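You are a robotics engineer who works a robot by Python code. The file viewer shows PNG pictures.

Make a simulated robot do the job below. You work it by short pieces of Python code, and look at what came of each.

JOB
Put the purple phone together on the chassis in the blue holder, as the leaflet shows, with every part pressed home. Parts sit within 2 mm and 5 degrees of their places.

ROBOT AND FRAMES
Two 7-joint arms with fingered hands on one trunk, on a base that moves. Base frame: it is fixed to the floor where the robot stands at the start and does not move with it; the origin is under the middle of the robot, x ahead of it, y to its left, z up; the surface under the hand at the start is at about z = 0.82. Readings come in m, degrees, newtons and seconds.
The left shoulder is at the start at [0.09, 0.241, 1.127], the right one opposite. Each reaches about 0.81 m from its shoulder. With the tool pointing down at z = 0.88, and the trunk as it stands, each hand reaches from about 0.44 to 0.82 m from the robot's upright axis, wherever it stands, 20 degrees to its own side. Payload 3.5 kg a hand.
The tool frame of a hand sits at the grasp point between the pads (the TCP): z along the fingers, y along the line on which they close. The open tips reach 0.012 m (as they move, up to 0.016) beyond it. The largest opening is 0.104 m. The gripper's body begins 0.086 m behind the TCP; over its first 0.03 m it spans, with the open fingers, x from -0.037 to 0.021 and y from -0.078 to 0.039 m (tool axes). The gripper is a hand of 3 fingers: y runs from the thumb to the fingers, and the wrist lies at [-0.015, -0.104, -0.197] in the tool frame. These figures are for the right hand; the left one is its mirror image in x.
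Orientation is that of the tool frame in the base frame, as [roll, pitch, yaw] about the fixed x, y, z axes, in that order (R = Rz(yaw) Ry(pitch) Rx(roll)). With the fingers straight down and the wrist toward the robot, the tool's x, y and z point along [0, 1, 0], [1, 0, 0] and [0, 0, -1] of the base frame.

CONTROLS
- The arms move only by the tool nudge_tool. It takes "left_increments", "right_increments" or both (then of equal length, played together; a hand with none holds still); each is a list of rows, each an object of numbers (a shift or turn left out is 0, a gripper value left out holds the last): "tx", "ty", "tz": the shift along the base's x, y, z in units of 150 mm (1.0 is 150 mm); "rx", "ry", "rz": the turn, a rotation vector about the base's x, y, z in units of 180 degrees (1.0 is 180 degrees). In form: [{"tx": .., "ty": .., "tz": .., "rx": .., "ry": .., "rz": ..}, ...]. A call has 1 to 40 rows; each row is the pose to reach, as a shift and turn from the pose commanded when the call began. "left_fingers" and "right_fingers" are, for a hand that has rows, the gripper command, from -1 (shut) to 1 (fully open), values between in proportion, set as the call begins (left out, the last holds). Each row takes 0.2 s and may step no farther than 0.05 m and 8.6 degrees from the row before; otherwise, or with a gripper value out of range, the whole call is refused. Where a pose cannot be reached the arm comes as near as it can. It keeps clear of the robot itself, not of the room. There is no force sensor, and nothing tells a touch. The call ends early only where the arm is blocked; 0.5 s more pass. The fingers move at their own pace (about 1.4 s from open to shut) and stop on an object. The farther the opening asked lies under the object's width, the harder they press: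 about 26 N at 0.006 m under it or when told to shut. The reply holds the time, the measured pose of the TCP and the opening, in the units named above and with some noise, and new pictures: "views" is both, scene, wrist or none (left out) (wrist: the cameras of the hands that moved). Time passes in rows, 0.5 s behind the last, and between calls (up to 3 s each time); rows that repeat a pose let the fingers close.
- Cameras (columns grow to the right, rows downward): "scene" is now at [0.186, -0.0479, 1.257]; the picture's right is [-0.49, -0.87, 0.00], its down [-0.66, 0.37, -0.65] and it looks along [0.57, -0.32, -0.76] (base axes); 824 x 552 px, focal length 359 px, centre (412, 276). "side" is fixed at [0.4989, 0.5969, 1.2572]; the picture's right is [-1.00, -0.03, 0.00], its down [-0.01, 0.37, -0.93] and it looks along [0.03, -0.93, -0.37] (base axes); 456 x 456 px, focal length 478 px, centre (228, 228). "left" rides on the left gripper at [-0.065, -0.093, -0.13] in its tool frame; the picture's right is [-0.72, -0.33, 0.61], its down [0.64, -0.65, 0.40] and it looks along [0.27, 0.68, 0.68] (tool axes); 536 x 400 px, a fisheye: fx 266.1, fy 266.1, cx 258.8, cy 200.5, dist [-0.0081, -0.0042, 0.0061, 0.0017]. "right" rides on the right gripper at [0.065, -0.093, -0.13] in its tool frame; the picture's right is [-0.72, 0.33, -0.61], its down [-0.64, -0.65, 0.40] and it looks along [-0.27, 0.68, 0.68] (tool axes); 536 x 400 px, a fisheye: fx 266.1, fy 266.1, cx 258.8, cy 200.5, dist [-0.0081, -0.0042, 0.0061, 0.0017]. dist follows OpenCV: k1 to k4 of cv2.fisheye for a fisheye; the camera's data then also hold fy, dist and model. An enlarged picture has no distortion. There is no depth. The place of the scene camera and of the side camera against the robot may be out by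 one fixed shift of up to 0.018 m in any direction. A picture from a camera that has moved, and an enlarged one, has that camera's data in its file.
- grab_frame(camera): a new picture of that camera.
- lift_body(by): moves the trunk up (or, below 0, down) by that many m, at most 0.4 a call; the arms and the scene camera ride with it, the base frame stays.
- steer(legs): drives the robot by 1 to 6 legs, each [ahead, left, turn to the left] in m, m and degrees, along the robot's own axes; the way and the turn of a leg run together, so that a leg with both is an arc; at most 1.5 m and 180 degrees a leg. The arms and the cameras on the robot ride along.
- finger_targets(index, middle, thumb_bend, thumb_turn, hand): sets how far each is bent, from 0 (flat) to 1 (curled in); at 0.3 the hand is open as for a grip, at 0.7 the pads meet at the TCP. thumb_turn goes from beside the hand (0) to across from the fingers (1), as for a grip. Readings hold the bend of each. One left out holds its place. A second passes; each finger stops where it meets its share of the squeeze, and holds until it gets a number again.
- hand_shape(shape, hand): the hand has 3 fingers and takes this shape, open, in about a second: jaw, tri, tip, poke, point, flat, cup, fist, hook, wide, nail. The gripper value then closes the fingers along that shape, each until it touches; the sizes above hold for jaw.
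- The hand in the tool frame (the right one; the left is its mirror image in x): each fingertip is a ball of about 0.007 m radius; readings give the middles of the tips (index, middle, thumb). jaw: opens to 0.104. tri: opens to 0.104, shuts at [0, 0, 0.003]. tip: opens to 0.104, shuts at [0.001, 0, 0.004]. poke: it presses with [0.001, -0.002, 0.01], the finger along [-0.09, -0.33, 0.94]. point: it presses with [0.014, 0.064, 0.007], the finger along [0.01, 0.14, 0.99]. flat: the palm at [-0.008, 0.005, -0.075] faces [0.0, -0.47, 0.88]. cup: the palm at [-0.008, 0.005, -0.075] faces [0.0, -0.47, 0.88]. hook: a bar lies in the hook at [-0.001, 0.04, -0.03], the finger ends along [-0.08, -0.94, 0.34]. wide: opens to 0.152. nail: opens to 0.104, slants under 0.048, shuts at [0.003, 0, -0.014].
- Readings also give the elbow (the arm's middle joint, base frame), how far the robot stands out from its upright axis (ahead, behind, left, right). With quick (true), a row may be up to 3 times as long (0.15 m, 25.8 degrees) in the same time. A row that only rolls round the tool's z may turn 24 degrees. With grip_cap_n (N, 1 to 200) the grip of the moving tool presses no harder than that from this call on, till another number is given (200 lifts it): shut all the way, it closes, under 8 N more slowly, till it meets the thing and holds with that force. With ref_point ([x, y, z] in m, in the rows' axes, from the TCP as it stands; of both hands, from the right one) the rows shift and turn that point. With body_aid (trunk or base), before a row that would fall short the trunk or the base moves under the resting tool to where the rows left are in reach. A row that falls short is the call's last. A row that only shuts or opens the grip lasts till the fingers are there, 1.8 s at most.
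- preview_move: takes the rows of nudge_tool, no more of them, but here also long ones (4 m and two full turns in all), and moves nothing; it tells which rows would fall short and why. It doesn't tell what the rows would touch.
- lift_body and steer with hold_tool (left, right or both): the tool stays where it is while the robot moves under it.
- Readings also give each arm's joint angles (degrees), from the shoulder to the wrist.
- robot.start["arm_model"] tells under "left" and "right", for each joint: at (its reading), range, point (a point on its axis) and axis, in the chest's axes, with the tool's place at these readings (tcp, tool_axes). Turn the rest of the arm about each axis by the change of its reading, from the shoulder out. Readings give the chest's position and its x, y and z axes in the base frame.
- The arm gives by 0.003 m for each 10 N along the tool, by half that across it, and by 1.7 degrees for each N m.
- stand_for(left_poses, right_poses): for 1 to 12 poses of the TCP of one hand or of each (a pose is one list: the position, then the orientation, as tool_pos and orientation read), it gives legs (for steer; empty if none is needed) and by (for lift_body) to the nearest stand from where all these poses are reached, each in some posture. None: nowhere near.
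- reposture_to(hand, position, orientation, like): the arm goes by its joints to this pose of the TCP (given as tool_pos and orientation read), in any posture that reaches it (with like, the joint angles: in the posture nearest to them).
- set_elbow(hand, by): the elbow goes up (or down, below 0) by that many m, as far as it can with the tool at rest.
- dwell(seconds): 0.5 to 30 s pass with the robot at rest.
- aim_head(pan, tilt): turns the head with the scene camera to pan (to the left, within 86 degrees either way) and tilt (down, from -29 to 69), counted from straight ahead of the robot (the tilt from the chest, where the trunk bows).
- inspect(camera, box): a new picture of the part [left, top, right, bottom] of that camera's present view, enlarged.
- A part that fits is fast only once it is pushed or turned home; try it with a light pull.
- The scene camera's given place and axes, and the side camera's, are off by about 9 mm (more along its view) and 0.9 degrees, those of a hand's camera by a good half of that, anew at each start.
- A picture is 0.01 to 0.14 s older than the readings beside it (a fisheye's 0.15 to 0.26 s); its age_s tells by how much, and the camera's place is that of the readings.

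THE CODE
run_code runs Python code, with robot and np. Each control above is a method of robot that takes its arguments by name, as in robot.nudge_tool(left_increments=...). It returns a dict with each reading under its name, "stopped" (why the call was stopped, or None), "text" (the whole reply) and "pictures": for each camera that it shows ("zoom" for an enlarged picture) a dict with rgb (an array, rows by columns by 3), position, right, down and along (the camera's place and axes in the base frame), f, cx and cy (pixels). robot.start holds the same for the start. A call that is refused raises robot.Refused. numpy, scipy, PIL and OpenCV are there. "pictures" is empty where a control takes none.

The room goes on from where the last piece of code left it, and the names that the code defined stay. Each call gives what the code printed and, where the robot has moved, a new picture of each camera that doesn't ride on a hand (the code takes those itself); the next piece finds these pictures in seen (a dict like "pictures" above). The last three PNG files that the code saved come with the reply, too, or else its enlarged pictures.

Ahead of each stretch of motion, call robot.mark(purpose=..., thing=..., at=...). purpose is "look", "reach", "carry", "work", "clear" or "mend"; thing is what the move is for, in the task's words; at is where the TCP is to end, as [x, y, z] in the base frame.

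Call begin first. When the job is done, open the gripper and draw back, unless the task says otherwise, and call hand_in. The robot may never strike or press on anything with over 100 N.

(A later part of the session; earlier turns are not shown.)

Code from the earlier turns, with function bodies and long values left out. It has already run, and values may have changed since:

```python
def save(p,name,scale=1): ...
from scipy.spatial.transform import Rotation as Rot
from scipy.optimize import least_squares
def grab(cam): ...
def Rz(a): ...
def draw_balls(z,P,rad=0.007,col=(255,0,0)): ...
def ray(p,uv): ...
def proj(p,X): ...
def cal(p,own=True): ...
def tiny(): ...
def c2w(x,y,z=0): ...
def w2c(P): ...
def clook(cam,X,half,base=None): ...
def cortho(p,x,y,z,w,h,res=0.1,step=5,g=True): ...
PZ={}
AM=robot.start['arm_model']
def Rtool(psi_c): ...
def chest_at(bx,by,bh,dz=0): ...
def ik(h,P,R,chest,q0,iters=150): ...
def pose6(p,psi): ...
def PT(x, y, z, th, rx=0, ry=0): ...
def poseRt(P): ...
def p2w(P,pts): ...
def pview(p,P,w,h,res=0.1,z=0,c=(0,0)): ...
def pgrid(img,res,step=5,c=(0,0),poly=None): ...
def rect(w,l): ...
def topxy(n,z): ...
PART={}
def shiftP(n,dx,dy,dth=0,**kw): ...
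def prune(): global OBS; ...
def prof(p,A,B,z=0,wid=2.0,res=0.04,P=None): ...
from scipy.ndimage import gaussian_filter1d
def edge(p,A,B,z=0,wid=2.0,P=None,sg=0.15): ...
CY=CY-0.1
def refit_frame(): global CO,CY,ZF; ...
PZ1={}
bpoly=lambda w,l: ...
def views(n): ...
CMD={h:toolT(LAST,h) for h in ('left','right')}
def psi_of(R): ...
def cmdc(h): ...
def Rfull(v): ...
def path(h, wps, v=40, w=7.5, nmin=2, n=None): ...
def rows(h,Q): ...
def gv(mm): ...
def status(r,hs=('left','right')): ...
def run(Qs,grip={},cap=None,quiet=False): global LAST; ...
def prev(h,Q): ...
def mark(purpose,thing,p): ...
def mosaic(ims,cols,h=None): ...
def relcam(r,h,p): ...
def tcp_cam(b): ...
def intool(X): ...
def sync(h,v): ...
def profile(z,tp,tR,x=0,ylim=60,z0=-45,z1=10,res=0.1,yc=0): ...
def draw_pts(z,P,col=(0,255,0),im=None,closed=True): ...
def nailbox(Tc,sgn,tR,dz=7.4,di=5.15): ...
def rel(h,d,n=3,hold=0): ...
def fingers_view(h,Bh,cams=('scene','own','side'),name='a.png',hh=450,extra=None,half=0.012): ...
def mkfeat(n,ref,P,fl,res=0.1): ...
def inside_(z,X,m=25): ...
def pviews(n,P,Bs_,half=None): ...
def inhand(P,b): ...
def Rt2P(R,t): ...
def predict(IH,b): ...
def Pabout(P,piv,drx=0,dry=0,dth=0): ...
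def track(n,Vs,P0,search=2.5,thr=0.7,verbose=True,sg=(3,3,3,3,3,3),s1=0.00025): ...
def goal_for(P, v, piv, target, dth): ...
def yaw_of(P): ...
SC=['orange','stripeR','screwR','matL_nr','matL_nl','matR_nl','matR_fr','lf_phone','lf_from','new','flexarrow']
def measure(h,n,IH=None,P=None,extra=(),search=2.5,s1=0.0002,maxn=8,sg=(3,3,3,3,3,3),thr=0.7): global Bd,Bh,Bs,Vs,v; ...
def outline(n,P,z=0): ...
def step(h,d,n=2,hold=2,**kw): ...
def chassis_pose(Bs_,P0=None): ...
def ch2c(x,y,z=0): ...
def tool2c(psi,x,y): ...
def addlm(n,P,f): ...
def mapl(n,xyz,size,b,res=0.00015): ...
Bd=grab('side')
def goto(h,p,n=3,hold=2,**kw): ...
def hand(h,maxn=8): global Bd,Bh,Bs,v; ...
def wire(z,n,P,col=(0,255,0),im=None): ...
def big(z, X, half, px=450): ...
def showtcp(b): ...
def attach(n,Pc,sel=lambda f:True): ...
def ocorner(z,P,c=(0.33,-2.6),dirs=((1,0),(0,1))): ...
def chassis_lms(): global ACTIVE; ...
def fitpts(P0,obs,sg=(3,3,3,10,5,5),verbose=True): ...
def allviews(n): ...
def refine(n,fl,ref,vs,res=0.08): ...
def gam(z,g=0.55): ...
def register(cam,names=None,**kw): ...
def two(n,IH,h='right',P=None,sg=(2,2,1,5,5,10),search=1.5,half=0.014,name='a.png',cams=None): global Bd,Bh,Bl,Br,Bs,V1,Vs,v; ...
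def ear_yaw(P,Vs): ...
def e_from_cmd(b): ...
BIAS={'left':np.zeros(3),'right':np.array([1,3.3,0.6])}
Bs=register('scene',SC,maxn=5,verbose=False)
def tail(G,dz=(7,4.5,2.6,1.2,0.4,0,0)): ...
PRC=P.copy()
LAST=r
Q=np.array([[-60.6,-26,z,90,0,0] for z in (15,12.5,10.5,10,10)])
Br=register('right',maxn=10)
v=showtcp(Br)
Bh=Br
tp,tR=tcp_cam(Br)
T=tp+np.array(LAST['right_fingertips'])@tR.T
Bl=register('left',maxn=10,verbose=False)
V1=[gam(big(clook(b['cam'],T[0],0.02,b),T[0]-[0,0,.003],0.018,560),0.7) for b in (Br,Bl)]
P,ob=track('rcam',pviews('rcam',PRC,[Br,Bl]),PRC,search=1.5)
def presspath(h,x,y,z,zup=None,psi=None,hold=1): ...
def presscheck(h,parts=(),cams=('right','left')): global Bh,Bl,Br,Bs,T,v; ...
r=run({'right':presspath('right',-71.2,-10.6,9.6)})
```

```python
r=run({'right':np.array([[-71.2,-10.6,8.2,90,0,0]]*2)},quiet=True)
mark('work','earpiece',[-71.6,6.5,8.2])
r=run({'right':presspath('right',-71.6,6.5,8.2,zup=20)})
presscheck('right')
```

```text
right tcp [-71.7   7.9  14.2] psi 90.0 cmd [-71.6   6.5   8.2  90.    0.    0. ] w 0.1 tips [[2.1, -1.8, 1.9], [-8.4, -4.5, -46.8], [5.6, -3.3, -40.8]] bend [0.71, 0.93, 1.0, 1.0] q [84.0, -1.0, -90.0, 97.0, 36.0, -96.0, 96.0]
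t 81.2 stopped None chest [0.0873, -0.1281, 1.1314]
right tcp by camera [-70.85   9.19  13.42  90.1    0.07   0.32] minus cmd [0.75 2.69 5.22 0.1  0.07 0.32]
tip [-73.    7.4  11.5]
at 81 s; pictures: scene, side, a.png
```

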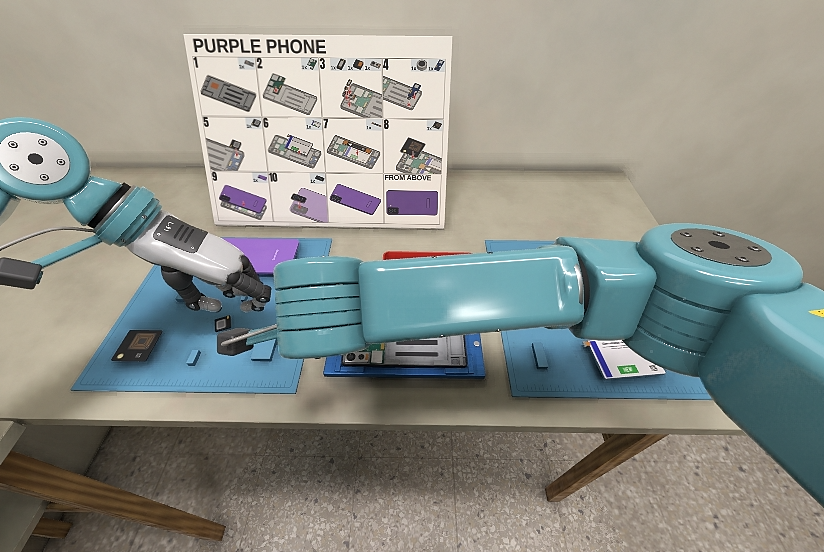

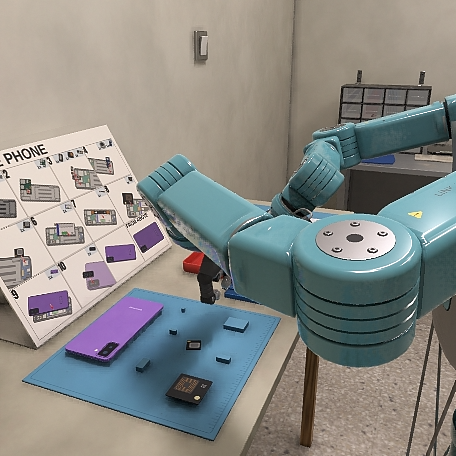

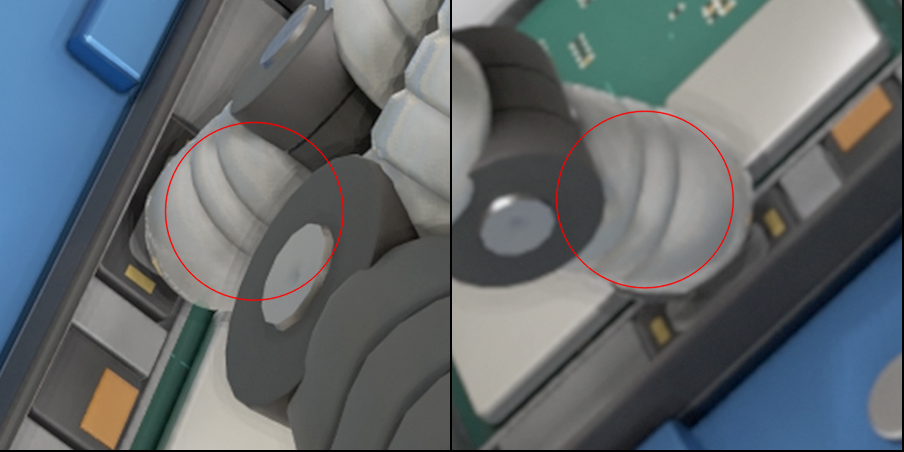

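```python
PV=PART['vib']['P']; ref=cal(PZ1['vib','left']); ref=cal(PZ1['vib','scene']); vs=[cal(PZ1['vib',c]) for c in ('scene','left','right')]+[cal(PZ['vib','scene'])]
PV=refine('vib',[(0,0,0,7.6)],ref,vs)
pts=np.array([edge(ref,(2.6*np.cos(a),2.6*np.sin(a)),(4.1*np.cos(a),4.1*np.sin(a)),0,0.6,PV) for a in np.arange(0,6.28,0.4)])
s=least_squares(lambda x:np.linalg.norm(pts-x[:2],axis=1)-x[2],[0,0,3.4]); print(s.x); shiftP('vib',s.x[0],s.x[1],0,t=PV[2]+1.2)
mkfeat('vib',ref,PV,[(0,0,0,7.6),(0,-2.6,0,3.4),(0,2.6,0,3.4),(2.2,-2.2,0,3),(-2.2,-2.2,0,3),(2.2,2.2,0,3),(-2.2,2.2,0,3)],0.07); PART['vib']['poly']=[(4.9*np.cos(a),4.9*np.sin(a)) for a in np.arange(0,6.28,0.3)]; print(PV)
mark('clear','earpiece',[-70,8,34])
r=run({'right':path('right',[[-71,7,20,90],[-66,8,34,92]],n=3)},quiet=True)
r=robot.hand_shape(shape='nail',hand='right')
g=PV[:2]-tool2c(180,2.7,-1.3); BIAS['right']=np.array([0,0.3,1.0]); G=np.r_[g,0.5,180]
mark('reach','vibration motor',[g[0],g[1],-7])
Q=np.r_[path('right',[[60,25,42,135],[g[0]-12,g[1]-5,22,176],[g[0],g[1],10,180]],v=40),tail(G)]
r=run({'right':Q},{'right':12})
hand('right',10); fingers_view('right',Bh,cams=('scene','own'),half=0.014,hh=360)
```

```text
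vib pose [179.5   74.72   1.9    0.     0.     0.  ] sd [0.05 0.07 0.11 0.05 0.05 0.05] {'scene0': '1/1 0.02', 'left1': '1/1 0.03', 'right2': '1/1 0.01', 'scene3': '1/1 0.02'}
[0.0552 0.2298 3.4285]
[179.5576  74.9511   1.9017   0.       0.       0.    ]
right tcp [178.4  77.4  -0.8] psi 180.1 cmd [178.3  77.7   0.5 180.    0.    0. ] w 12.4 tips [[3.3, 13.2, -14.3], [-8.4, -4.5, -46.8], [3.2, -14.2, -13.9]] bend [0.74, 0.93, 0.5, 1.0] q [85.0, 43.0, -83.0, 84.0, 110.0, -62.0, -58.0]
t 87.6 stopped None chest [0.0877, -0.126, 1.13]
right reg n 9 of 11 med 0.09 max 0.15 e [ 0.   -0.12 -0.04] [-0.4 -1.4  0.9] 
right tcp by camera [177.31  77.21   0.33 180.04   0.16  -0.14] minus cmd [-0.95 -0.44 -0.17  0.04  0.16 -0.14]
index [164.1  73.9  14.6] thumb [191.5  74.   14.3]
at 88 s; pictures: scene, side, a.png
```

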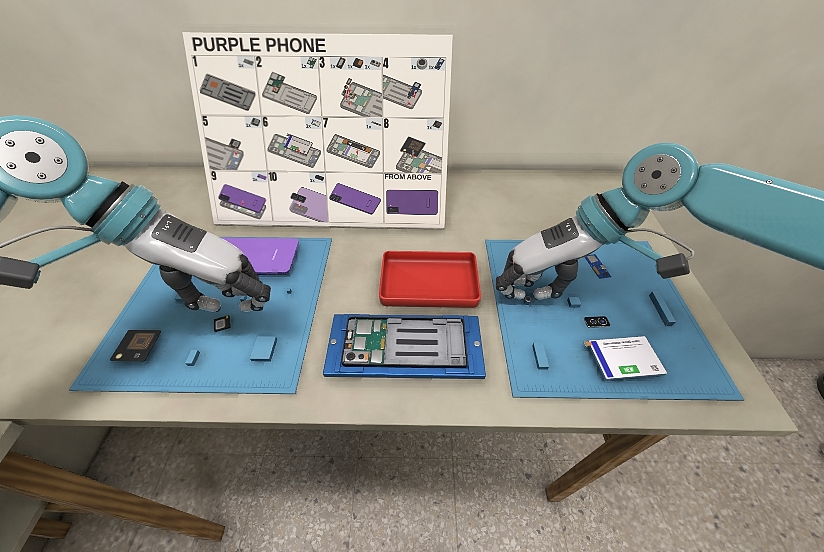

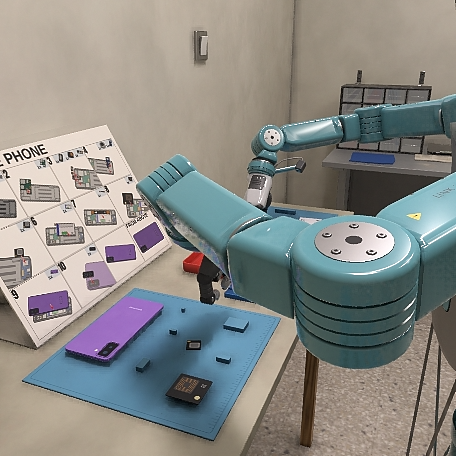

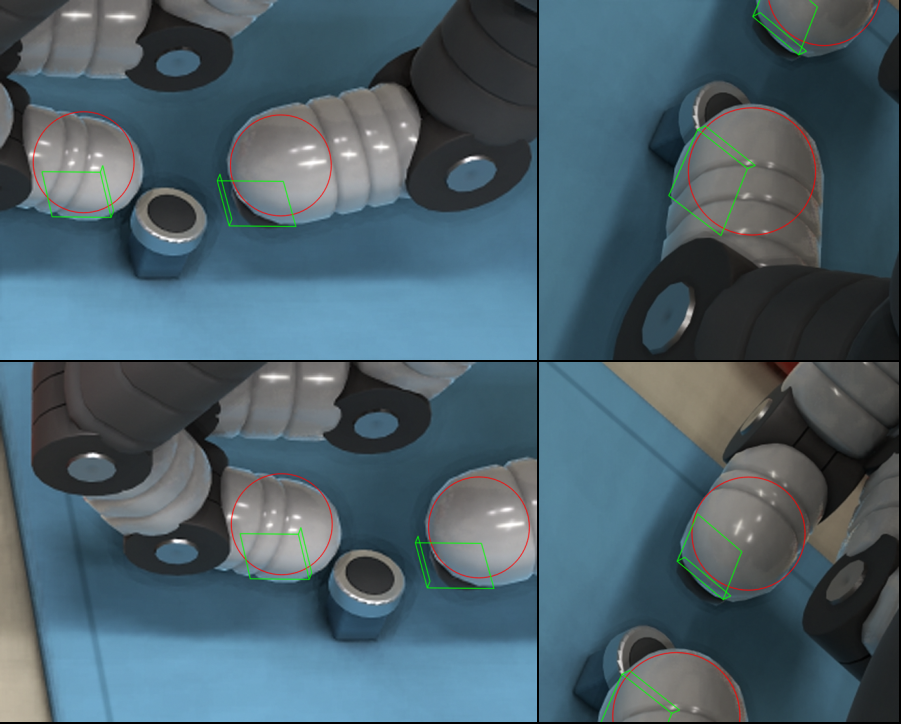

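```python
def rel2ch(P):
    R,t=poseRt(P); Rc,tc=poseRt(PART['chassis']['P']); M=Rc.T@R; e=Rot.from_matrix(M).as_euler('xyz',degrees=True); return np.r_[Rc.T@(t-tc)*1000,e[2],e[0],e[1]]
def ch2P(Pc):
    Rc,tc=poseRt(PART['chassis']['P']); M=Rz(Pc[3])@Rot.from_euler('xy',Pc[4:6],degrees=True).as_matrix(); return Rt2P(Rc@M,tc+Rc@np.array(Pc[:3])/1000)
PART['chassis']['F']=[f for f in PART['chassis']['F'] if not(f['p'][0]<-45 and f['p'][1]<-18 and 'of' not in f)]
Fall=PART['chassis']['F']; PART['chassis']['F']=[f for f in Fall if 'of' not in f]
Bl=register('left',maxn=10); PC=chassis_pose([Bs,Bl]); PART['chassis']['F']=Fall
SEAT={'board':PT(-47.95,0,0.85,0),'fcam':PT(-75.2,-8.85,3,0),'ear':PT(-75.2,8.05,2.95,0),'rcam':PT(-61.9,-25.35,3.95,0)}
def audit(ns,bs):
    out={}
    for n in ns:
        P0=ch2P(SEAT[n]); P,ob=track(n,pviews(n,P0,bs),P0,search=1.8,sg=(2,2,2,3,2,2),verbose=False,s1=0.0002); out[n]=rel2ch(P); print(n,out[n].round(2),'off seat',(out[n]-SEAT[n])[:4].round(2),len(ob))
    return out
A=audit(list(SEAT),[Bs,Bl])
save(cortho(clook('scene',c2w(-52,0),0.04,Bs),-52,0,3,70,84,0.1),'a.png')
```

```text
left reg n 11 of 14 med 0.05 max 0.12 e [-0.01 -0.04 -0.04] [-0.1  0.6  1.4] 
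chassis pose [ 0.04  0.37 -0.03 -0.11  0.    0.04] sd [0.02 0.02 0.02 0.03 0.02 0.02] {'scene0': '3/3 0.04', 'scene1': '11/11 0.04', 'left2': '4/4 0.13', 'left3': '8/8 0.08'}
board [-48.08   0.06   0.95  -0.23  -0.05  -0.1 ] off seat [-0.13  0.06  0.1  -0.23] 44
fcam [-75.41  -9.12   2.92   0.65  -0.41   0.1 ] off seat [-0.21 -0.27 -0.08  0.65] 10
ear [-75.47   8.04   3.01  -0.3   -0.02  -0.  ] off seat [-0.27 -0.01  0.06 -0.3 ] 12
rcam [-61.97 -25.32   3.99   0.51   1.47  -0.1 ] off seat [-0.07  0.03  0.04  0.51] 15
at 88 s; pictures: a.png
```

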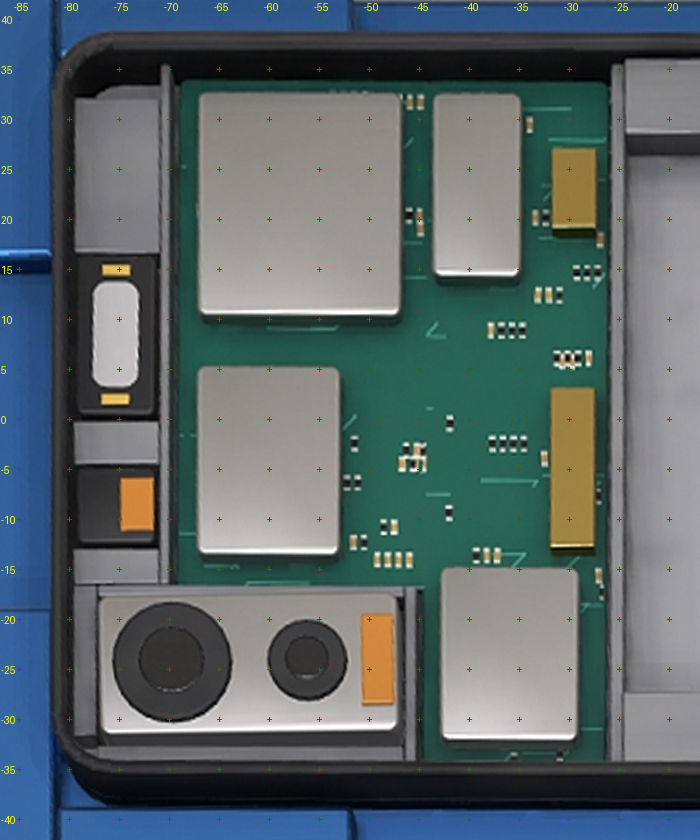

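```python
PART['chassis']['F']=[f for f in Fall if 'of' not in f]
attach('board',A['board'],lambda f:f['p'][2]==0 and f['size']>=0.003); attach('ear',A['ear'],lambda f:abs(f['p'][1])==6.0); chassis_lms()
want=v[:3]+[0.15,0.95,-6.8]; BIAS['right']=np.array([-0.5,0,0.5])
r=step('right',[-0.3,0.6,-7.3],n=3,hold=2)
hand('right',10); d=v[:3]-want; print('off',d.round(2))
if abs(d[0])<1.3 and abs(d[1])<0.9 and -1<d[2]<0.7:
    r=step('right',[0,0,0],n=1,hold=3,grip={'right':0},cap=4); status(r,['right'])
    P=measure('right','vib',P=PV,search=2.5,sg=(2,2,1,0.5,3,3),maxn=10)
    V1=[big(z,c2w(*P[:3]),0.012,450) for z in pviews('vib',P,[Bs,Bh,Bd],0.012)]
    save(mosaic([wire(z,'vib',P) for z in V1],3),'a.png')
else: fingers_view('right',Bh,cams=('scene','own'),half=0.014,hh=330)
```

```text
right reg n 11 of 12 med 0.05 max 0.21 e [-0.01 -0.08  0.02] [-0.8 -1.4  0.3] 
right tcp by camera [177.73  78.26  -6.34 179.96   0.19  -0.11] minus cmd [-0.23  0.01  0.46 -0.04  0.19 -0.11]
off [0.27 0.1  0.12]
right tcp [178.1  79.3  -8.7] psi 180.1 cmd [178.   78.3  -6.8 180.    0.    0. ] w 5.0 tips [[3.8, 8.1, -14.6], [-8.8, -3.9, -53.4], [2.3, -12.1, -15.0]] bend [0.75, 0.97, 0.5, 1.0] q [84.0, 42.0, -83.0, 83.0, 109.0, -61.0, -59.0]
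t 90.1 stopped None chest [0.0876, -0.1259, 1.13]
right reg n 11 of 12 med 0.05 max 0.21 e [-0.03 -0.07  0.01] [-1.  -1.3  0.6] 
right tcp by camera [177.49  78.29  -6.14 179.97   0.23  -0.12] minus cmd [-0.47  0.04  0.66 -0.03  0.23 -0.12]
vib pose [180.3   74.44   2.14  -0.26  -0.5    1.24] sd [0.06 0.09 0.12 0.46 1.94 2.11] {'scene0': '3/5 0.29', 'right1': '1/1 0.12', 'side2': '0/0 0.00'}
at 90 s; pictures: scene, side, a.png
```

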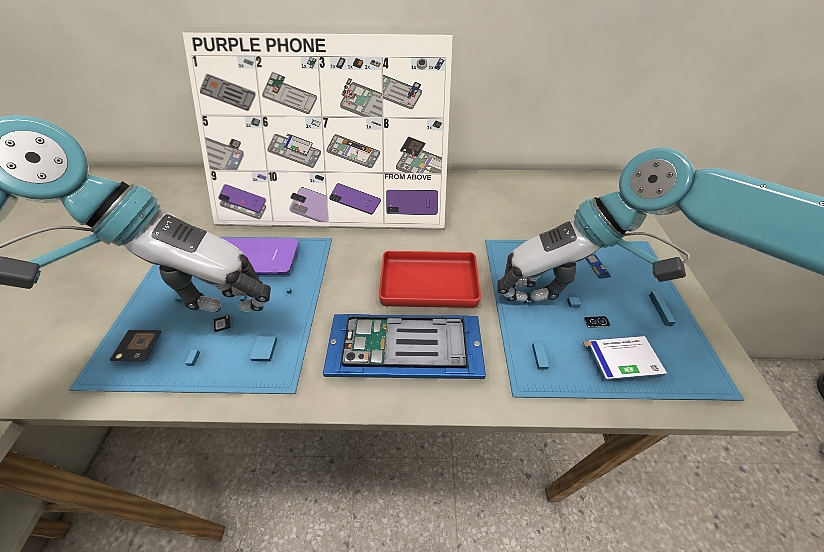

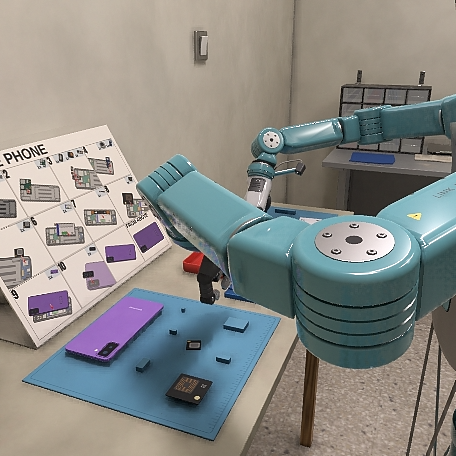

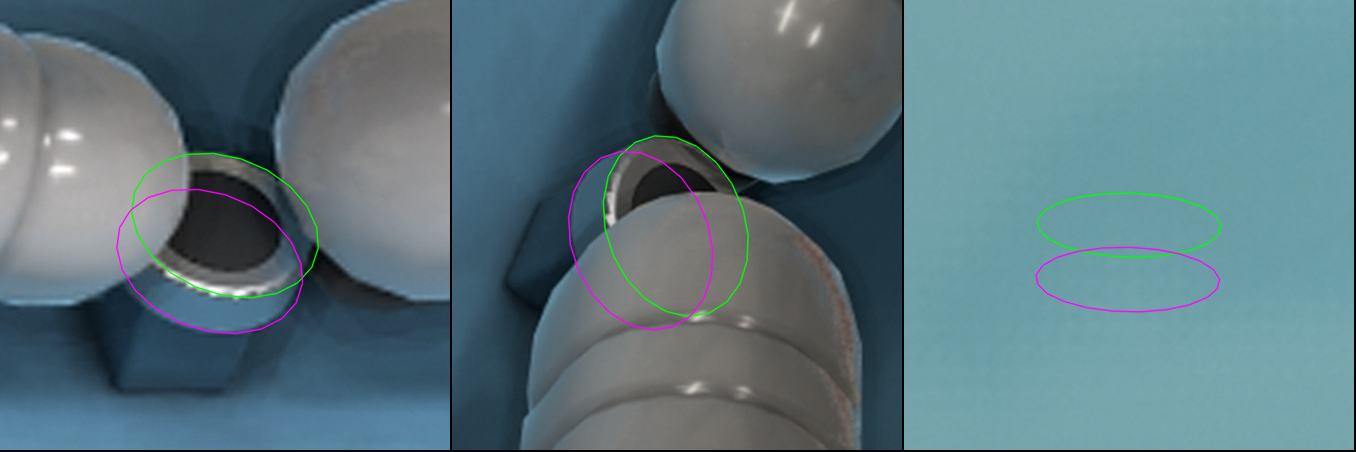

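```python
def circfit(P,Vs,R_=3.43,sr=0.9,sg=(2,2,2,0.01,3,3),c=(0,0),z=0,sign=1,verbose=True):
    P=np.array(P,float);P0=P.copy();c=np.array(c)
    for it in range(3):
        ob=[]
        for vi,zz in enumerate(Vs):
            for a in np.arange(0,6.28,0.2):
                u=np.array([np.cos(a),np.sin(a)]); s,val,A,d=prof(zz,c+u*(R_-sr),c+u*(R_+sr),z,0.4,P=P); gry=val.mean(1)
                gd=gaussian_filter1d(gry,3,order=1)*sign; i=np.argmax(gd[3:-3])+3
                if gry[:5].mean()<70 and gry[-5:].mean()-gry[:5].mean()>22 and 3<i<len(s)-4: ob.append((vi,ray(zz,proj(zz,p2w(P,[*(A+d*s[i]),z])))[0]))
        def f(P):
            R,t=poseRt(P); r=[]
            for vi,d in ob:
                o=(Vs[vi]['position']-t)@R*1000;dd=d@R;X=o+dd*(z-o[2])/dd[2]; r.append(np.linalg.norm(X[:2]-c)-R_)
            return np.r_[np.array(r)/0.08,(P-P0)/np.array(sg)]
        s_=least_squares(f,P,loss='cauchy'); P=s_.x; sr=0.6
    if verbose: print('circle',P.round(2),'sd',np.sqrt(np.diag(np.linalg.inv(s_.jac.T@s_.jac))).round(2),np.bincount([o[0] for o in ob]),'med',(np.median(np.abs(s_.fun))*0.08).round(3))
    return P
P[3:]=0; P=circfit(P,V1[:2]); IH=inhand(P,Bh); VB=(65.8,-28.4)
tgt=ch2c(*VB); G=goal_for(P,v,[0,0,-3.1],[tgt[0],tgt[1],5.6],0); G[:3]-=[-0.3,0,0.5]; print(G)
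c=cmdc('right'); mark('carry','vibration motor',G)
Q=np.r_[path('right',[c+[0,0,10,0,0,0],[c[0]-15,c[1]-25,18,180],[G[0]+12,G[1]+8,G[2]+16,180],[G[0],G[1],G[2]+10,G[3]]],v=30),tail(G)]
r=run({'right':Q})
hand('right',10); P=predict(IH,Bh); print(P.round(2)); PC=chassis_pose([Bs])
V1=[big(z,c2w(*P[:3]),0.012,450) for z in pviews('vib',P,[Bs,Bh],0.012)]; P=circfit(P,V1); print(ch2c(*VB))
save(mosaic([wire(z,'vib',P) for z in V1],3),'a.png')
```

```text
circle [179.98  74.86   1.96   0.    -0.16   0.27] sd [0.03 0.03 0.04 0.01 0.63 0.84] [24 10] med 0.008
[ 63.6119 -24.7239   0.1042 179.9678]
right tcp [ 63.7 -24.   -0.2] psi 180.1 cmd [ 63.6 -24.7   0.1 180.    0.    0. ] w 4.6 tips [[3.5, 7.7, -13.0], [-8.8, -3.9, -53.4], [2.3, -12.1, -15.0]] bend [0.75, 0.97, 0.5, 1.0] q [87.0, 38.0, -91.0, 109.0, 90.0, -50.0, -23.0]
t 93.2 stopped None chest [0.0878, -0.1274, 1.1314]
right reg n 9 of 22 med 0.05 max 0.22 e [ 0.06 -0.03  0.03] [ 0.6 -0.9  0. ] 
right tcp by camera [ 63.14 -24.32   1.86 180.05   0.2   -0.08] minus cmd [-0.48  0.4   1.75  0.08  0.2  -0.08]
[ 65.64 -27.74   9.95   0.08  -0.19   0.32]
chassis pose [ 0.01  0.35 -0.03 -0.13  0.    0.04] sd [0.02 0.04 0.03 0.06 0.02 0.02] {'scene0': '13/13 0.03', 'scene1': '3/3 0.01'}
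circle [ 65.74 -27.79   9.49   0.08  -1.74   1.01] sd [0.03 0.05 0.08 0.01 0.8  1.26] [28 10] med 0.031
[ 65.7508 -28.1926  -0.0799]
at 93 s; pictures: scene, side, a.png
```

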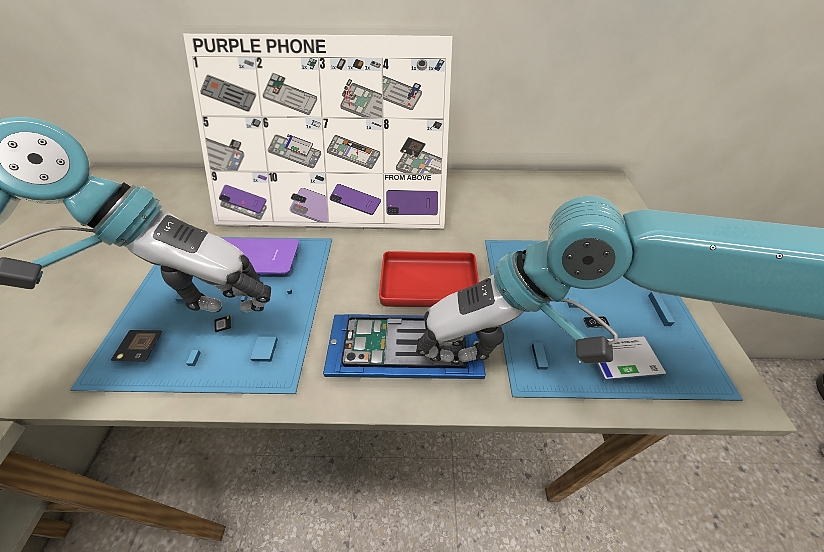

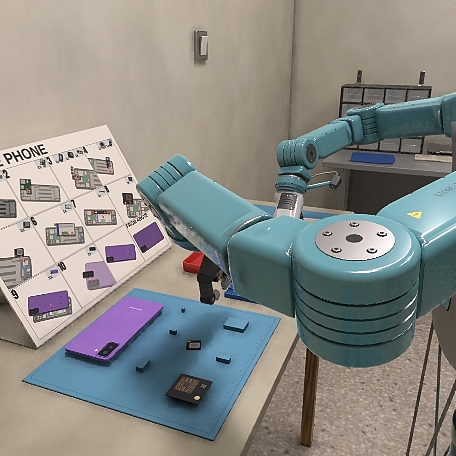

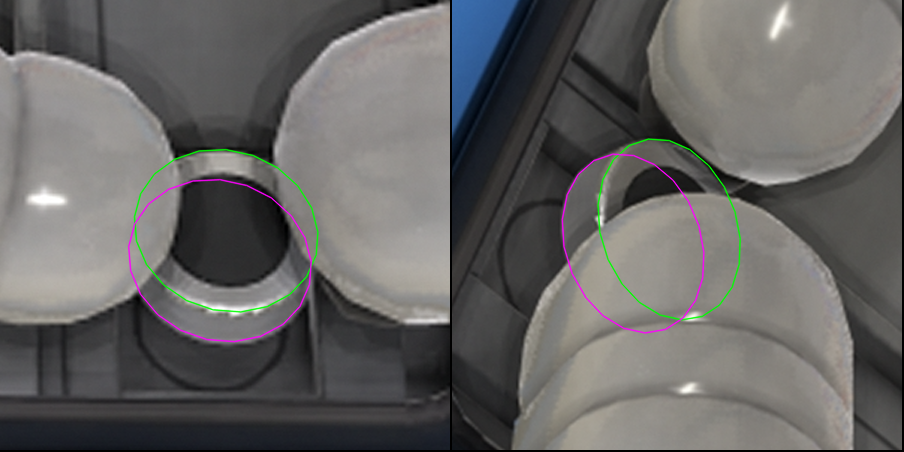

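```python
IH=inhand(P,Bh); chassis_lms(); BIAS['right']=np.array([-0.4,0.2,1.2])
r=step('right',[0,-0.25,-3.0],n=3,hold=2)
hand('right',10); P=predict(IH,Bh); print(P.round(2))
V1=[big(z,c2w(*P[:3]),0.012,450) for z in pviews('vib',P,[Bs,Bh],0.012)]; P=circfit(P,V1); print(ch2c(*VB))
save(mosaic([wire(z,'vib',P) for z in V1],3),'a.png')
```

```text
right reg n 9 of 22 med 0.11 max 0.27 e [-0.07 -0.1  -0.1 ] [ 0.6 -1.6 -1.5] 
right tcp by camera [ 62.91 -24.03  -1.7  180.01   0.2   -0.09] minus cmd [-0.7   0.94  1.2   0.04  0.2  -0.09]
[ 65.51 -27.5    5.94   0.04  -1.73   0.99]
circle [ 65.65 -27.51   6.27   0.04  -1.71  -0.27] sd [0.03 0.04 0.07 0.01 0.7  1.27] [28  9] med 0.009
[ 65.7508 -28.1926  -0.0799]
at 94 s; pictures: scene, side, a.png
```

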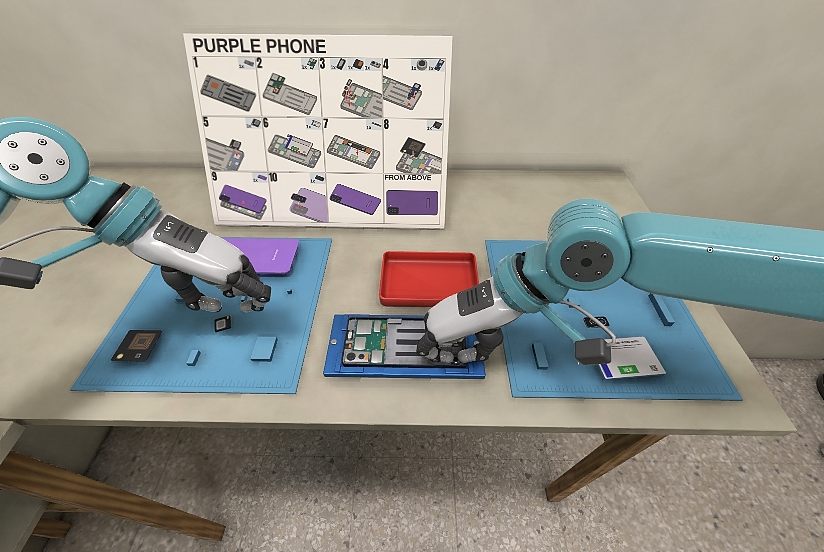

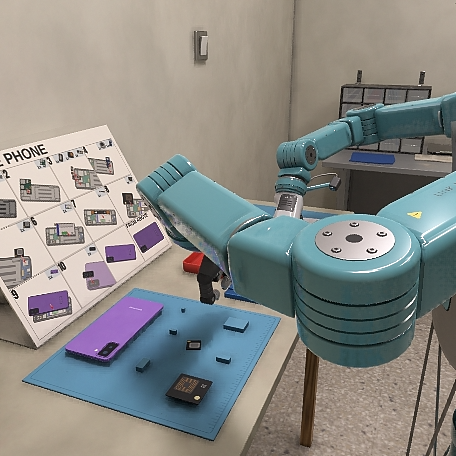

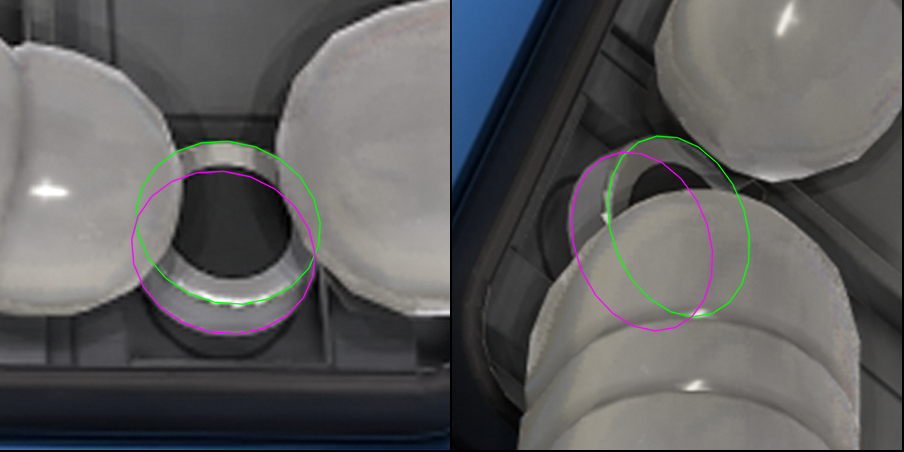

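```python
IH=inhand(P,Bh); BIAS['right']=np.array([-0.6,0.7,1.2])
r=step('right',[0.1,-0.65,-0.3],n=1,hold=2)
hand('right',10); P=predict(IH,Bh); print(P.round(2))
V1=[big(z,c2w(*P[:3]),0.012,400) for z in pviews('vib',P,[Bs,Bh],0.012)]; P=circfit(P,V1); tgt=ch2c(*VB); print(tgt); ims=[wire(z,'vib',P) for z in V1]
if np.abs(P[:2]-tgt[:2]).max()<0.35:
    r=step('right',[0,0,0],n=1,hold=1,grip={'right':13},cap=200); status(r,['right'])
    hand('right',10); P=PT(tgt[0],tgt[1],3.1,0)
    V1=[big(z,c2w(*P[:3]),0.012,400) for z in pviews('vib',P,[Bs,Bh],0.012)]; P=circfit(P,V1); ims+=[wire(z,'vib',P) for z in V1]
save(mosaic(ims,4),'a.png')
```

```text
right reg n 6 of 19 med 0.07 max 0.13 e [-0.1  -0.02 -0.  ] [ 0.5 -0.7 -1. ] 
right tcp by camera [ 64.46 -25.37  -0.95 179.94   0.05  -0.15] minus cmd [ 0.75  0.26  2.25 -0.03  0.05 -0.15]
[ 67.18 -28.83   7.03  -0.03  -1.86  -0.33]
circle [ 65.69 -27.87   4.89  -0.03  -1.56   1.27] sd [0.03 0.04 0.07 0.01 0.77 1.19] [28 10] med 0.028
[ 65.7508 -28.1926  -0.0799]
right tcp [ 63.8 -25.2  -3.3] psi 180.1 cmd [ 63.7 -25.6  -3.2 180.    0.    0. ] w 15.3 tips [[2.9, 13.0, -14.2], [-9.0, -3.8, -54.1], [2.3, -15.5, -16.9]] bend [0.74, 0.97, 0.5, 1.0] q [86.0, 38.0, -91.0, 109.0, 89.0, -49.0, -23.0]
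t 96.3 stopped None chest [0.0877, -0.1273, 1.1314]
right reg n 7 of 22 med 0.11 max 0.30 e [0.04 0.03 0.  ] [ 0.5 -0.7  0.7] 
right tcp by camera [ 62.86 -25.15  -1.89 180.01   0.04  -0.13] minus cmd [-0.85  0.48  1.31  0.04  0.04 -0.13]
circle [ 66.37 -28.48   3.03  -0.    -0.92   0.41] sd [0.02 0.04 0.05 0.01 0.61 0.73] [32 17] med 0.025
at 96 s; pictures: scene, side, a.png
```

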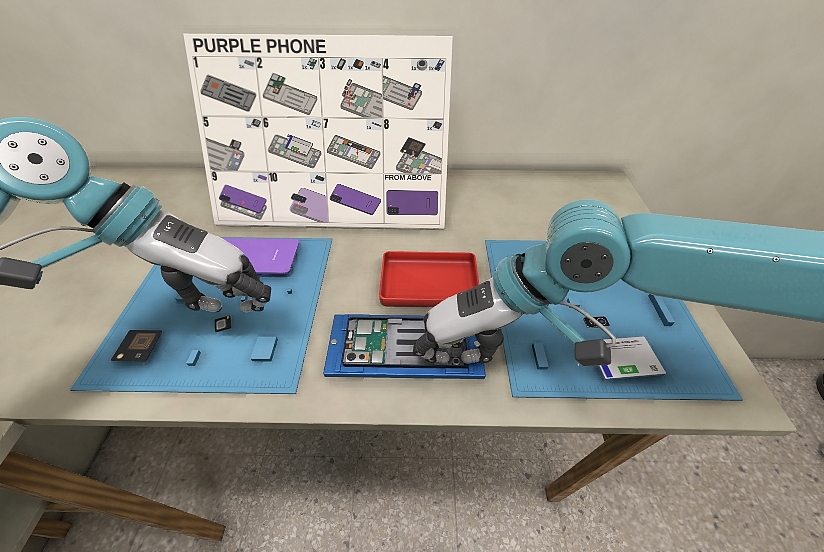

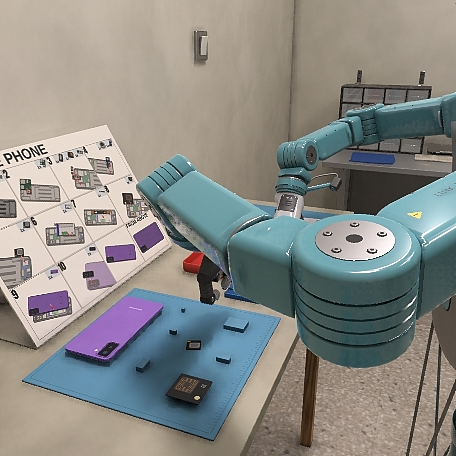

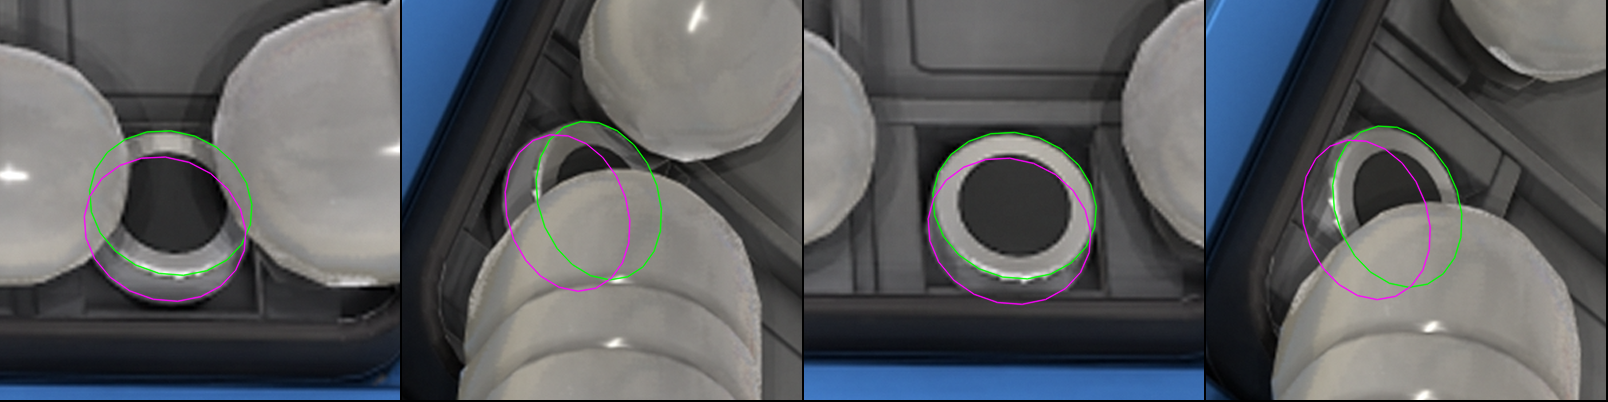

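```python
SEAT['vib']=PT(65.8,-28.4,3.1,0)
PART['chassis']['F']=[f for f in PART['chassis']['F'] if not(abs(f['p'][0]-65.8)<1)]; chassis_lms()
PS=PART['sub']['P']; print(PS)
zs_=clook('scene',c2w(*PS[:3]),0.033,Bs)
save(mosaic([pgrid(pview(z,PS,30,58,0.07),0.07,5,poly=rect(21.08,51.6)) for z in (cal(PZ1['sub','right']),zs_,cal(PZ['sub','right']),cal(PZ1['sub','left']))],4),'a.png')
psi=180+PS[3]; g=w2c(p2w(PS,[0,6,0])[0])[:2]-tool2c(psi,2.6,-0.8); print(g,psi)
ch=(np.array(LAST['chest position']),np.array(LAST['chest axes']).T)
for z in (-16,0,20):
    q,e,mg,el=ik('right',c2w(g[0],g[1],z),Rtool(psi),ch,LAST['right_joint angles']); print(q.round(0),round(e*1000,2),mg.round(0))
```

```text
[310.1303 152.243   -8.1057  10.8723   0.       0.    ]
[307.7225 160.5378] 190.87232203143824
[  83.   23.  -51.   22.   91.  -95. -105.] 8.59 [87. 46. 96. 20. 73. 20. 67.]
[  86.   22.  -53.   18.   92.  -97. -107.] 6.63 [84. 45. 94. 16. 72. 18. 65.]
[  90.   20.  -54.   13.   92.  -98. -108.] 2.77 [80. 43. 93. 11. 72. 17. 64.]
at 96 s; pictures: a.png
```

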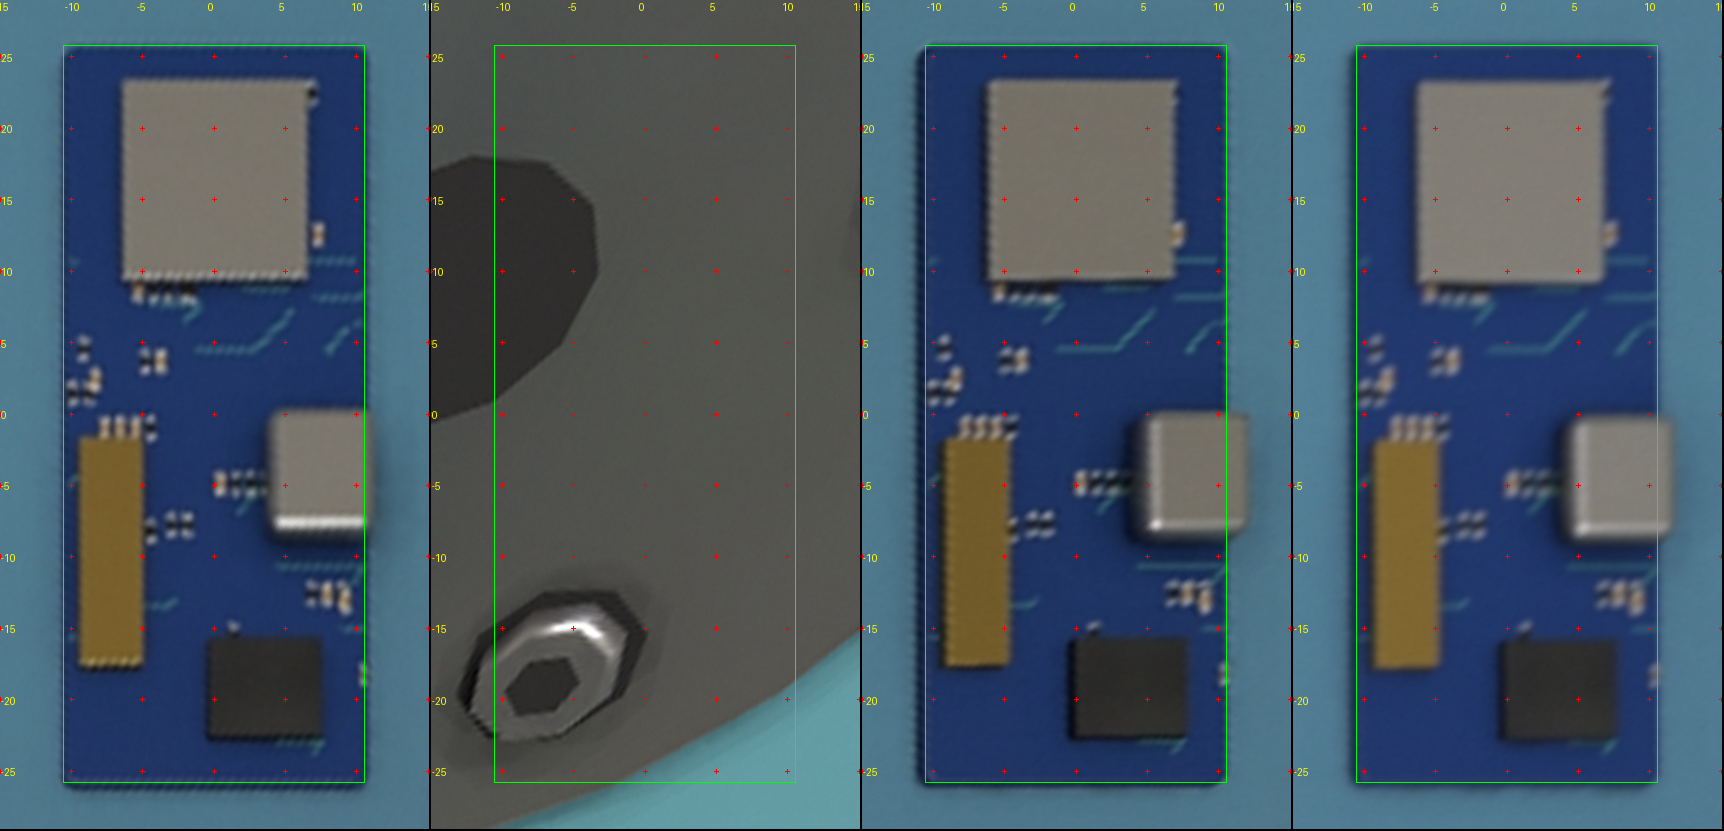

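```python
mkfeat('sub',cal(PZ1['sub','right']),PS,[(-4.3,3.8,0,3.4),(-9,2.3,0,2.6),(-2.4,-7.8,0,3),(1.3,-4.8,0,3.2),(8,-12.5,0,3.6),(2.5,5.3,0,5),(-5,22,0.5,4.5),(5,22,0.5,4),(-4.5,9.5,0.4,4.5),(-7,-16.5,0.5,4.5),(-7,-2,0.4,4.5),(0.5,-21.7,0.6,4),(6.5,-21.7,0.6,4),(0.5,-16.5,0.6,4),(6.5,-16.5,0.6,4)],0.08)
for f in PART['sub']['F']: f['w']=0.6 if f['p'][2]>0 else 1
Q=path('right',[[64,-24,16,180],[110,20,36,182],[g[0]-20,g[1]-15,22,psi-1],[g[0],g[1],-5,psi],[g[0],g[1],-16.5,psi]],v=40)
prev('right',Q); print(len(Q))
r=robot.stand_for(right_poses=[pose6((g[0],g[1],-16.5),psi),pose6((g[0],g[1],10),psi)]); print(r['text']); tiny()
```

```text
right hand would fall short: row 10, 11 (row 10: the arm is stretched; short by 0.013 m and 0.0 degrees; the last pose is in reach with the trunk moved by -0.15 m; with body_aid the robot looks for a place from which the rows are in reach)
right fingertips at the last pose, as now bent (base frame): [[0.508, -0.57, 0.829], [0.517, -0.588, 0.869], [0.504, -0.598, 0.831]]
11
legs: [[0.15, 0.0, 0.0]]
by: 0.0
at 96 s; pictures: scene, side, t.png
```

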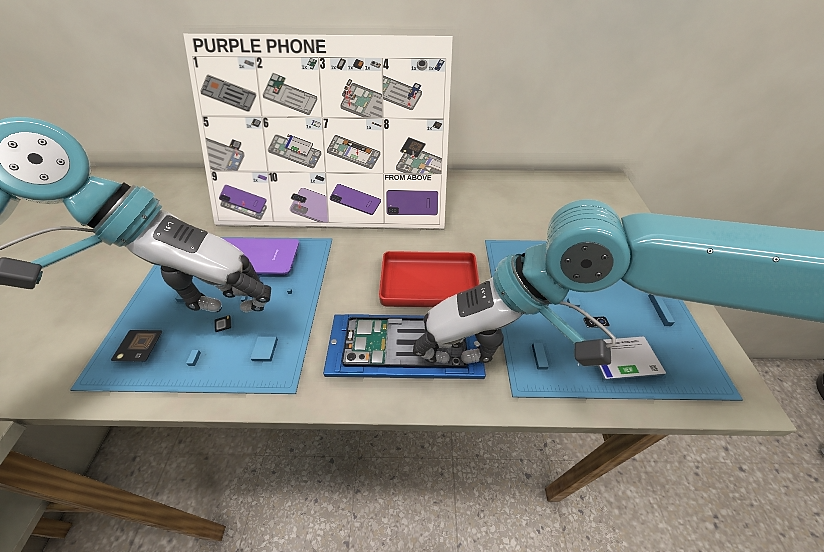

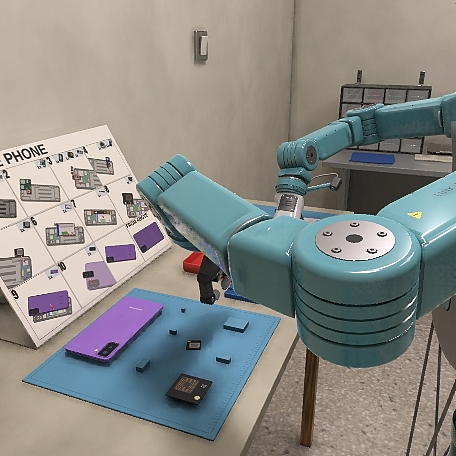

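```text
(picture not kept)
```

```python
T3=[('right','sub',(307.7,160.5,-16),191),('right','sub>',(68,13,0),180),('left','spkA',(-262,31,-15),-68),('left','spkA>',(68,20,0),90),('left','spkC',(-262,31,-15),202),('left','spkC>',(68,20,0),0),('left','spkD',(-262,31,-15),112),('left','spkD>',(68,20,0),-90),
('right','batt',(288,-19,5),96),('right','batt>',(16,0,10),90),('right','battX',(288,-19,5),186),('right','flex',(224,167,-15),99),('right','flex>',(16,-4,0),90),('left','nfc',(-359,-10,-7),0),('left','nfcY',(-359,-10,-7),90),('left','cover',(-269,160,3),90),('left','cover>',(0,0,10),90),('right','lensB',(273,41,-15),4),('right','lensB>',(-60,-25,5),180),('right','lensA',(273,41,-15),94),('right','lensA>',(-60,-25,5),270)]
seeds={'spkC':[97,25,-103,69,64,-100,132],'lensB':[97,25,-103,69,64,-100,132]}
print(w2c(np.r_[LAST['robot x, y, heading'][:2],0]),LAST['robot x, y, heading'])
print(' '*15+' '.join('%6s'%t[1] for t in T3))
for (sx,sy,dh) in [(22,-463,0.6),(22,-425,0.6),(22,-440,5),(40,-440,5),(22,-463,10),(50,-430,0.6),(40,-450,8)]:
    b=c2w(sx,sy); ch=chest_at(b[0],b[1],CY+90+dh); row=[]
    for h,n,p,psi_ in T3:
        q,e,mg,el=ik(h,c2w(*p),Rtool(psi_),ch,seeds.get(n,AM['right']['at']),70)
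        row.append('%3.0f/j%d'%(mg.min(),mg.argmin()+1) if e<0.001 else ' E%4.0f'%(e*1000))
        if n=='sub': row[-1]+='(%d)'%q[3]
    print('%3d %4d %4.1f'%(sx,sy,dh),' '.join(row))
tiny()
```

```text
[  25.9618 -462.906  -833.0034] [0.0187, -0.105, -19.4]
                  sub   sub>   spkA  spkA>   spkC  spkC>   spkD  spkD>   batt  batt>  battX   flex  flex>    nfc   nfcY  cover cover>  lensB lensB>  lensA lensA>
 22 -463  0.6  E  12(2)  45/j4  11/j6  25/j6   2/j7  39/j2  20/j4  E 195   8/j4  24/j6  38/j6  48/j6  23/j6  32/j6  19/j4  48/j6  24/j6  11/j6  37/j2  21/j4   4/j2
 22 -425  0.6  24/j6(44)  35/j4  15/j6  22/j6  E  24  42/j2  12/j4  E 555   0/j4  21/j6  33/j4  43/j4  20/j6  35/j6  12/j4  42/j4  20/j4   9/j6  39/j2  13/j4  12/j2
 22 -440  5.0  24/j6(44)  34/j4  12/j6  24/j2   1/j7  34/j2  19/j4  E1272   0/j4  20/j6  33/j4  42/j4  19/j6  33/j6  18/j4  47/j6  24/j6   8/j6  37/j4  13/j4  17/j6
 40 -440  5.0  26/j6(47)  35/j4  11/j6  25/j6   3/j7  37/j2  19/j4  E 486  E   7  21/j6  31/j4  42/j4  20/j6  31/j6  20/j4  48/j6  24/j4   8/j7  40/j4  12/j4  14/j2
 22 -463 10.0  23/j6(40)  34/j4   6/j6  18/j2   9/j7  24/j2  29/j4  E 203   1/j4  20/j4  34/j4  43/j4  19/j6  31/j6  26/j4  49/j6  28/j6   8/j6  37/j4  14/j4  17/j6
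 50 -430  0.6  26/j6(45)  38/j4  13/j6  23/j6  E   2  45/j4  14/j4  E 535   0/j4  22/j6  32/j4  45/j4  21/j6  32/j6  17/j4  45/j4  16/j4   7/j7  34/j2  14/j4   3/j2
 40 -450  8.0  25/j6(48)  34/j4   9/j6  24/j2   7/j7  32/j2  25/j4  E 187  E   8  20/j6  31/j4  42/j4  19/j6  30/j6  24/j4  49/j6  26/j6   8/j6  39/j4  12/j4  16/j6
at 96 s; pictures: t.png
```

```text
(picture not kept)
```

```python
mark('clear','vibration motor',[75,-15,34])
r=run({'right':path('right',[[64,-25,14,180],[80,-15,34,181]],n=4)},{'right':24},quiet=True)
s0=w2c(grab('scene')['position']); r0=r
mark('reach','sub board',[g[0],g[1],-16])
r=robot.steer(legs=[[0.03,0,0]]); LAST=r; print(r['robot x, y, heading'],r0['robot x, y, heading'],r['stopped'])
s1=w2c(grab('scene')['position']); print(s1-s0)
dpsi=r['robot x, y, heading'][2]-r0['robot x, y, heading'][2]
for h in CMD:
    c=cmdc(h); c[:2]+=(s1-s0)[:2]; sync(h,c); BIAS[h]=np.zeros(3)
status(r); tiny()
```

```text
[0.0509, -0.1111, -19.5] [0.0187, -0.105, -19.4] None
[-0.4113 30.2951 -0.2   ]
left tcp [-215.3   40.2   53.4] psi 0.0 cmd [-215.4   40.3   55.     0.     0.     0. ] w 23.1 tips [[-2.1, 18.8, -12.9], [9.1, -4.8, -47.5], [-2.1, -20.1, -14.9]] bend [0.71, 0.93, 0.5, 1.0] q [80.0, 60.0, -70.0, 101.0, 110.0, -71.0, -56.0]
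right tcp [79.4 14.  32.9] psi 181.1 cmd [ 79.6  15.3  34.  181.    0.    0. ] w 24.9 tips [[1.7, 20.4, -13.8], [-8.5, -4.6, -46.8], [2.7, -19.4, -14.9]] bend [0.71, 0.93, 0.5, 1.0] q [90.0, 40.0, -88.0, 109.0, 96.0, -54.0, -27.0]
t 98.6 stopped None chest [0.1161, -0.1355, 1.1324]
at 99 s; pictures: scene, side, t.png
```

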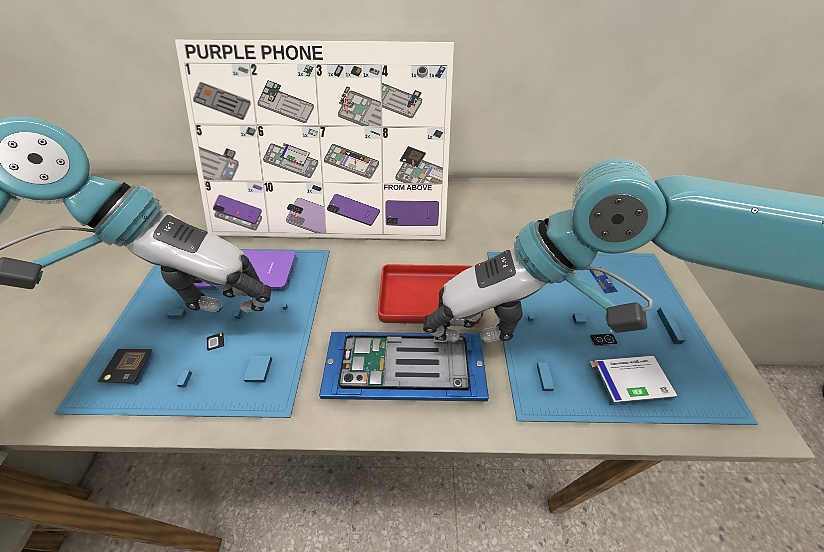

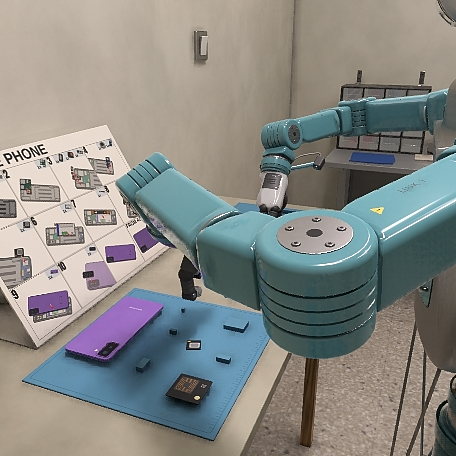

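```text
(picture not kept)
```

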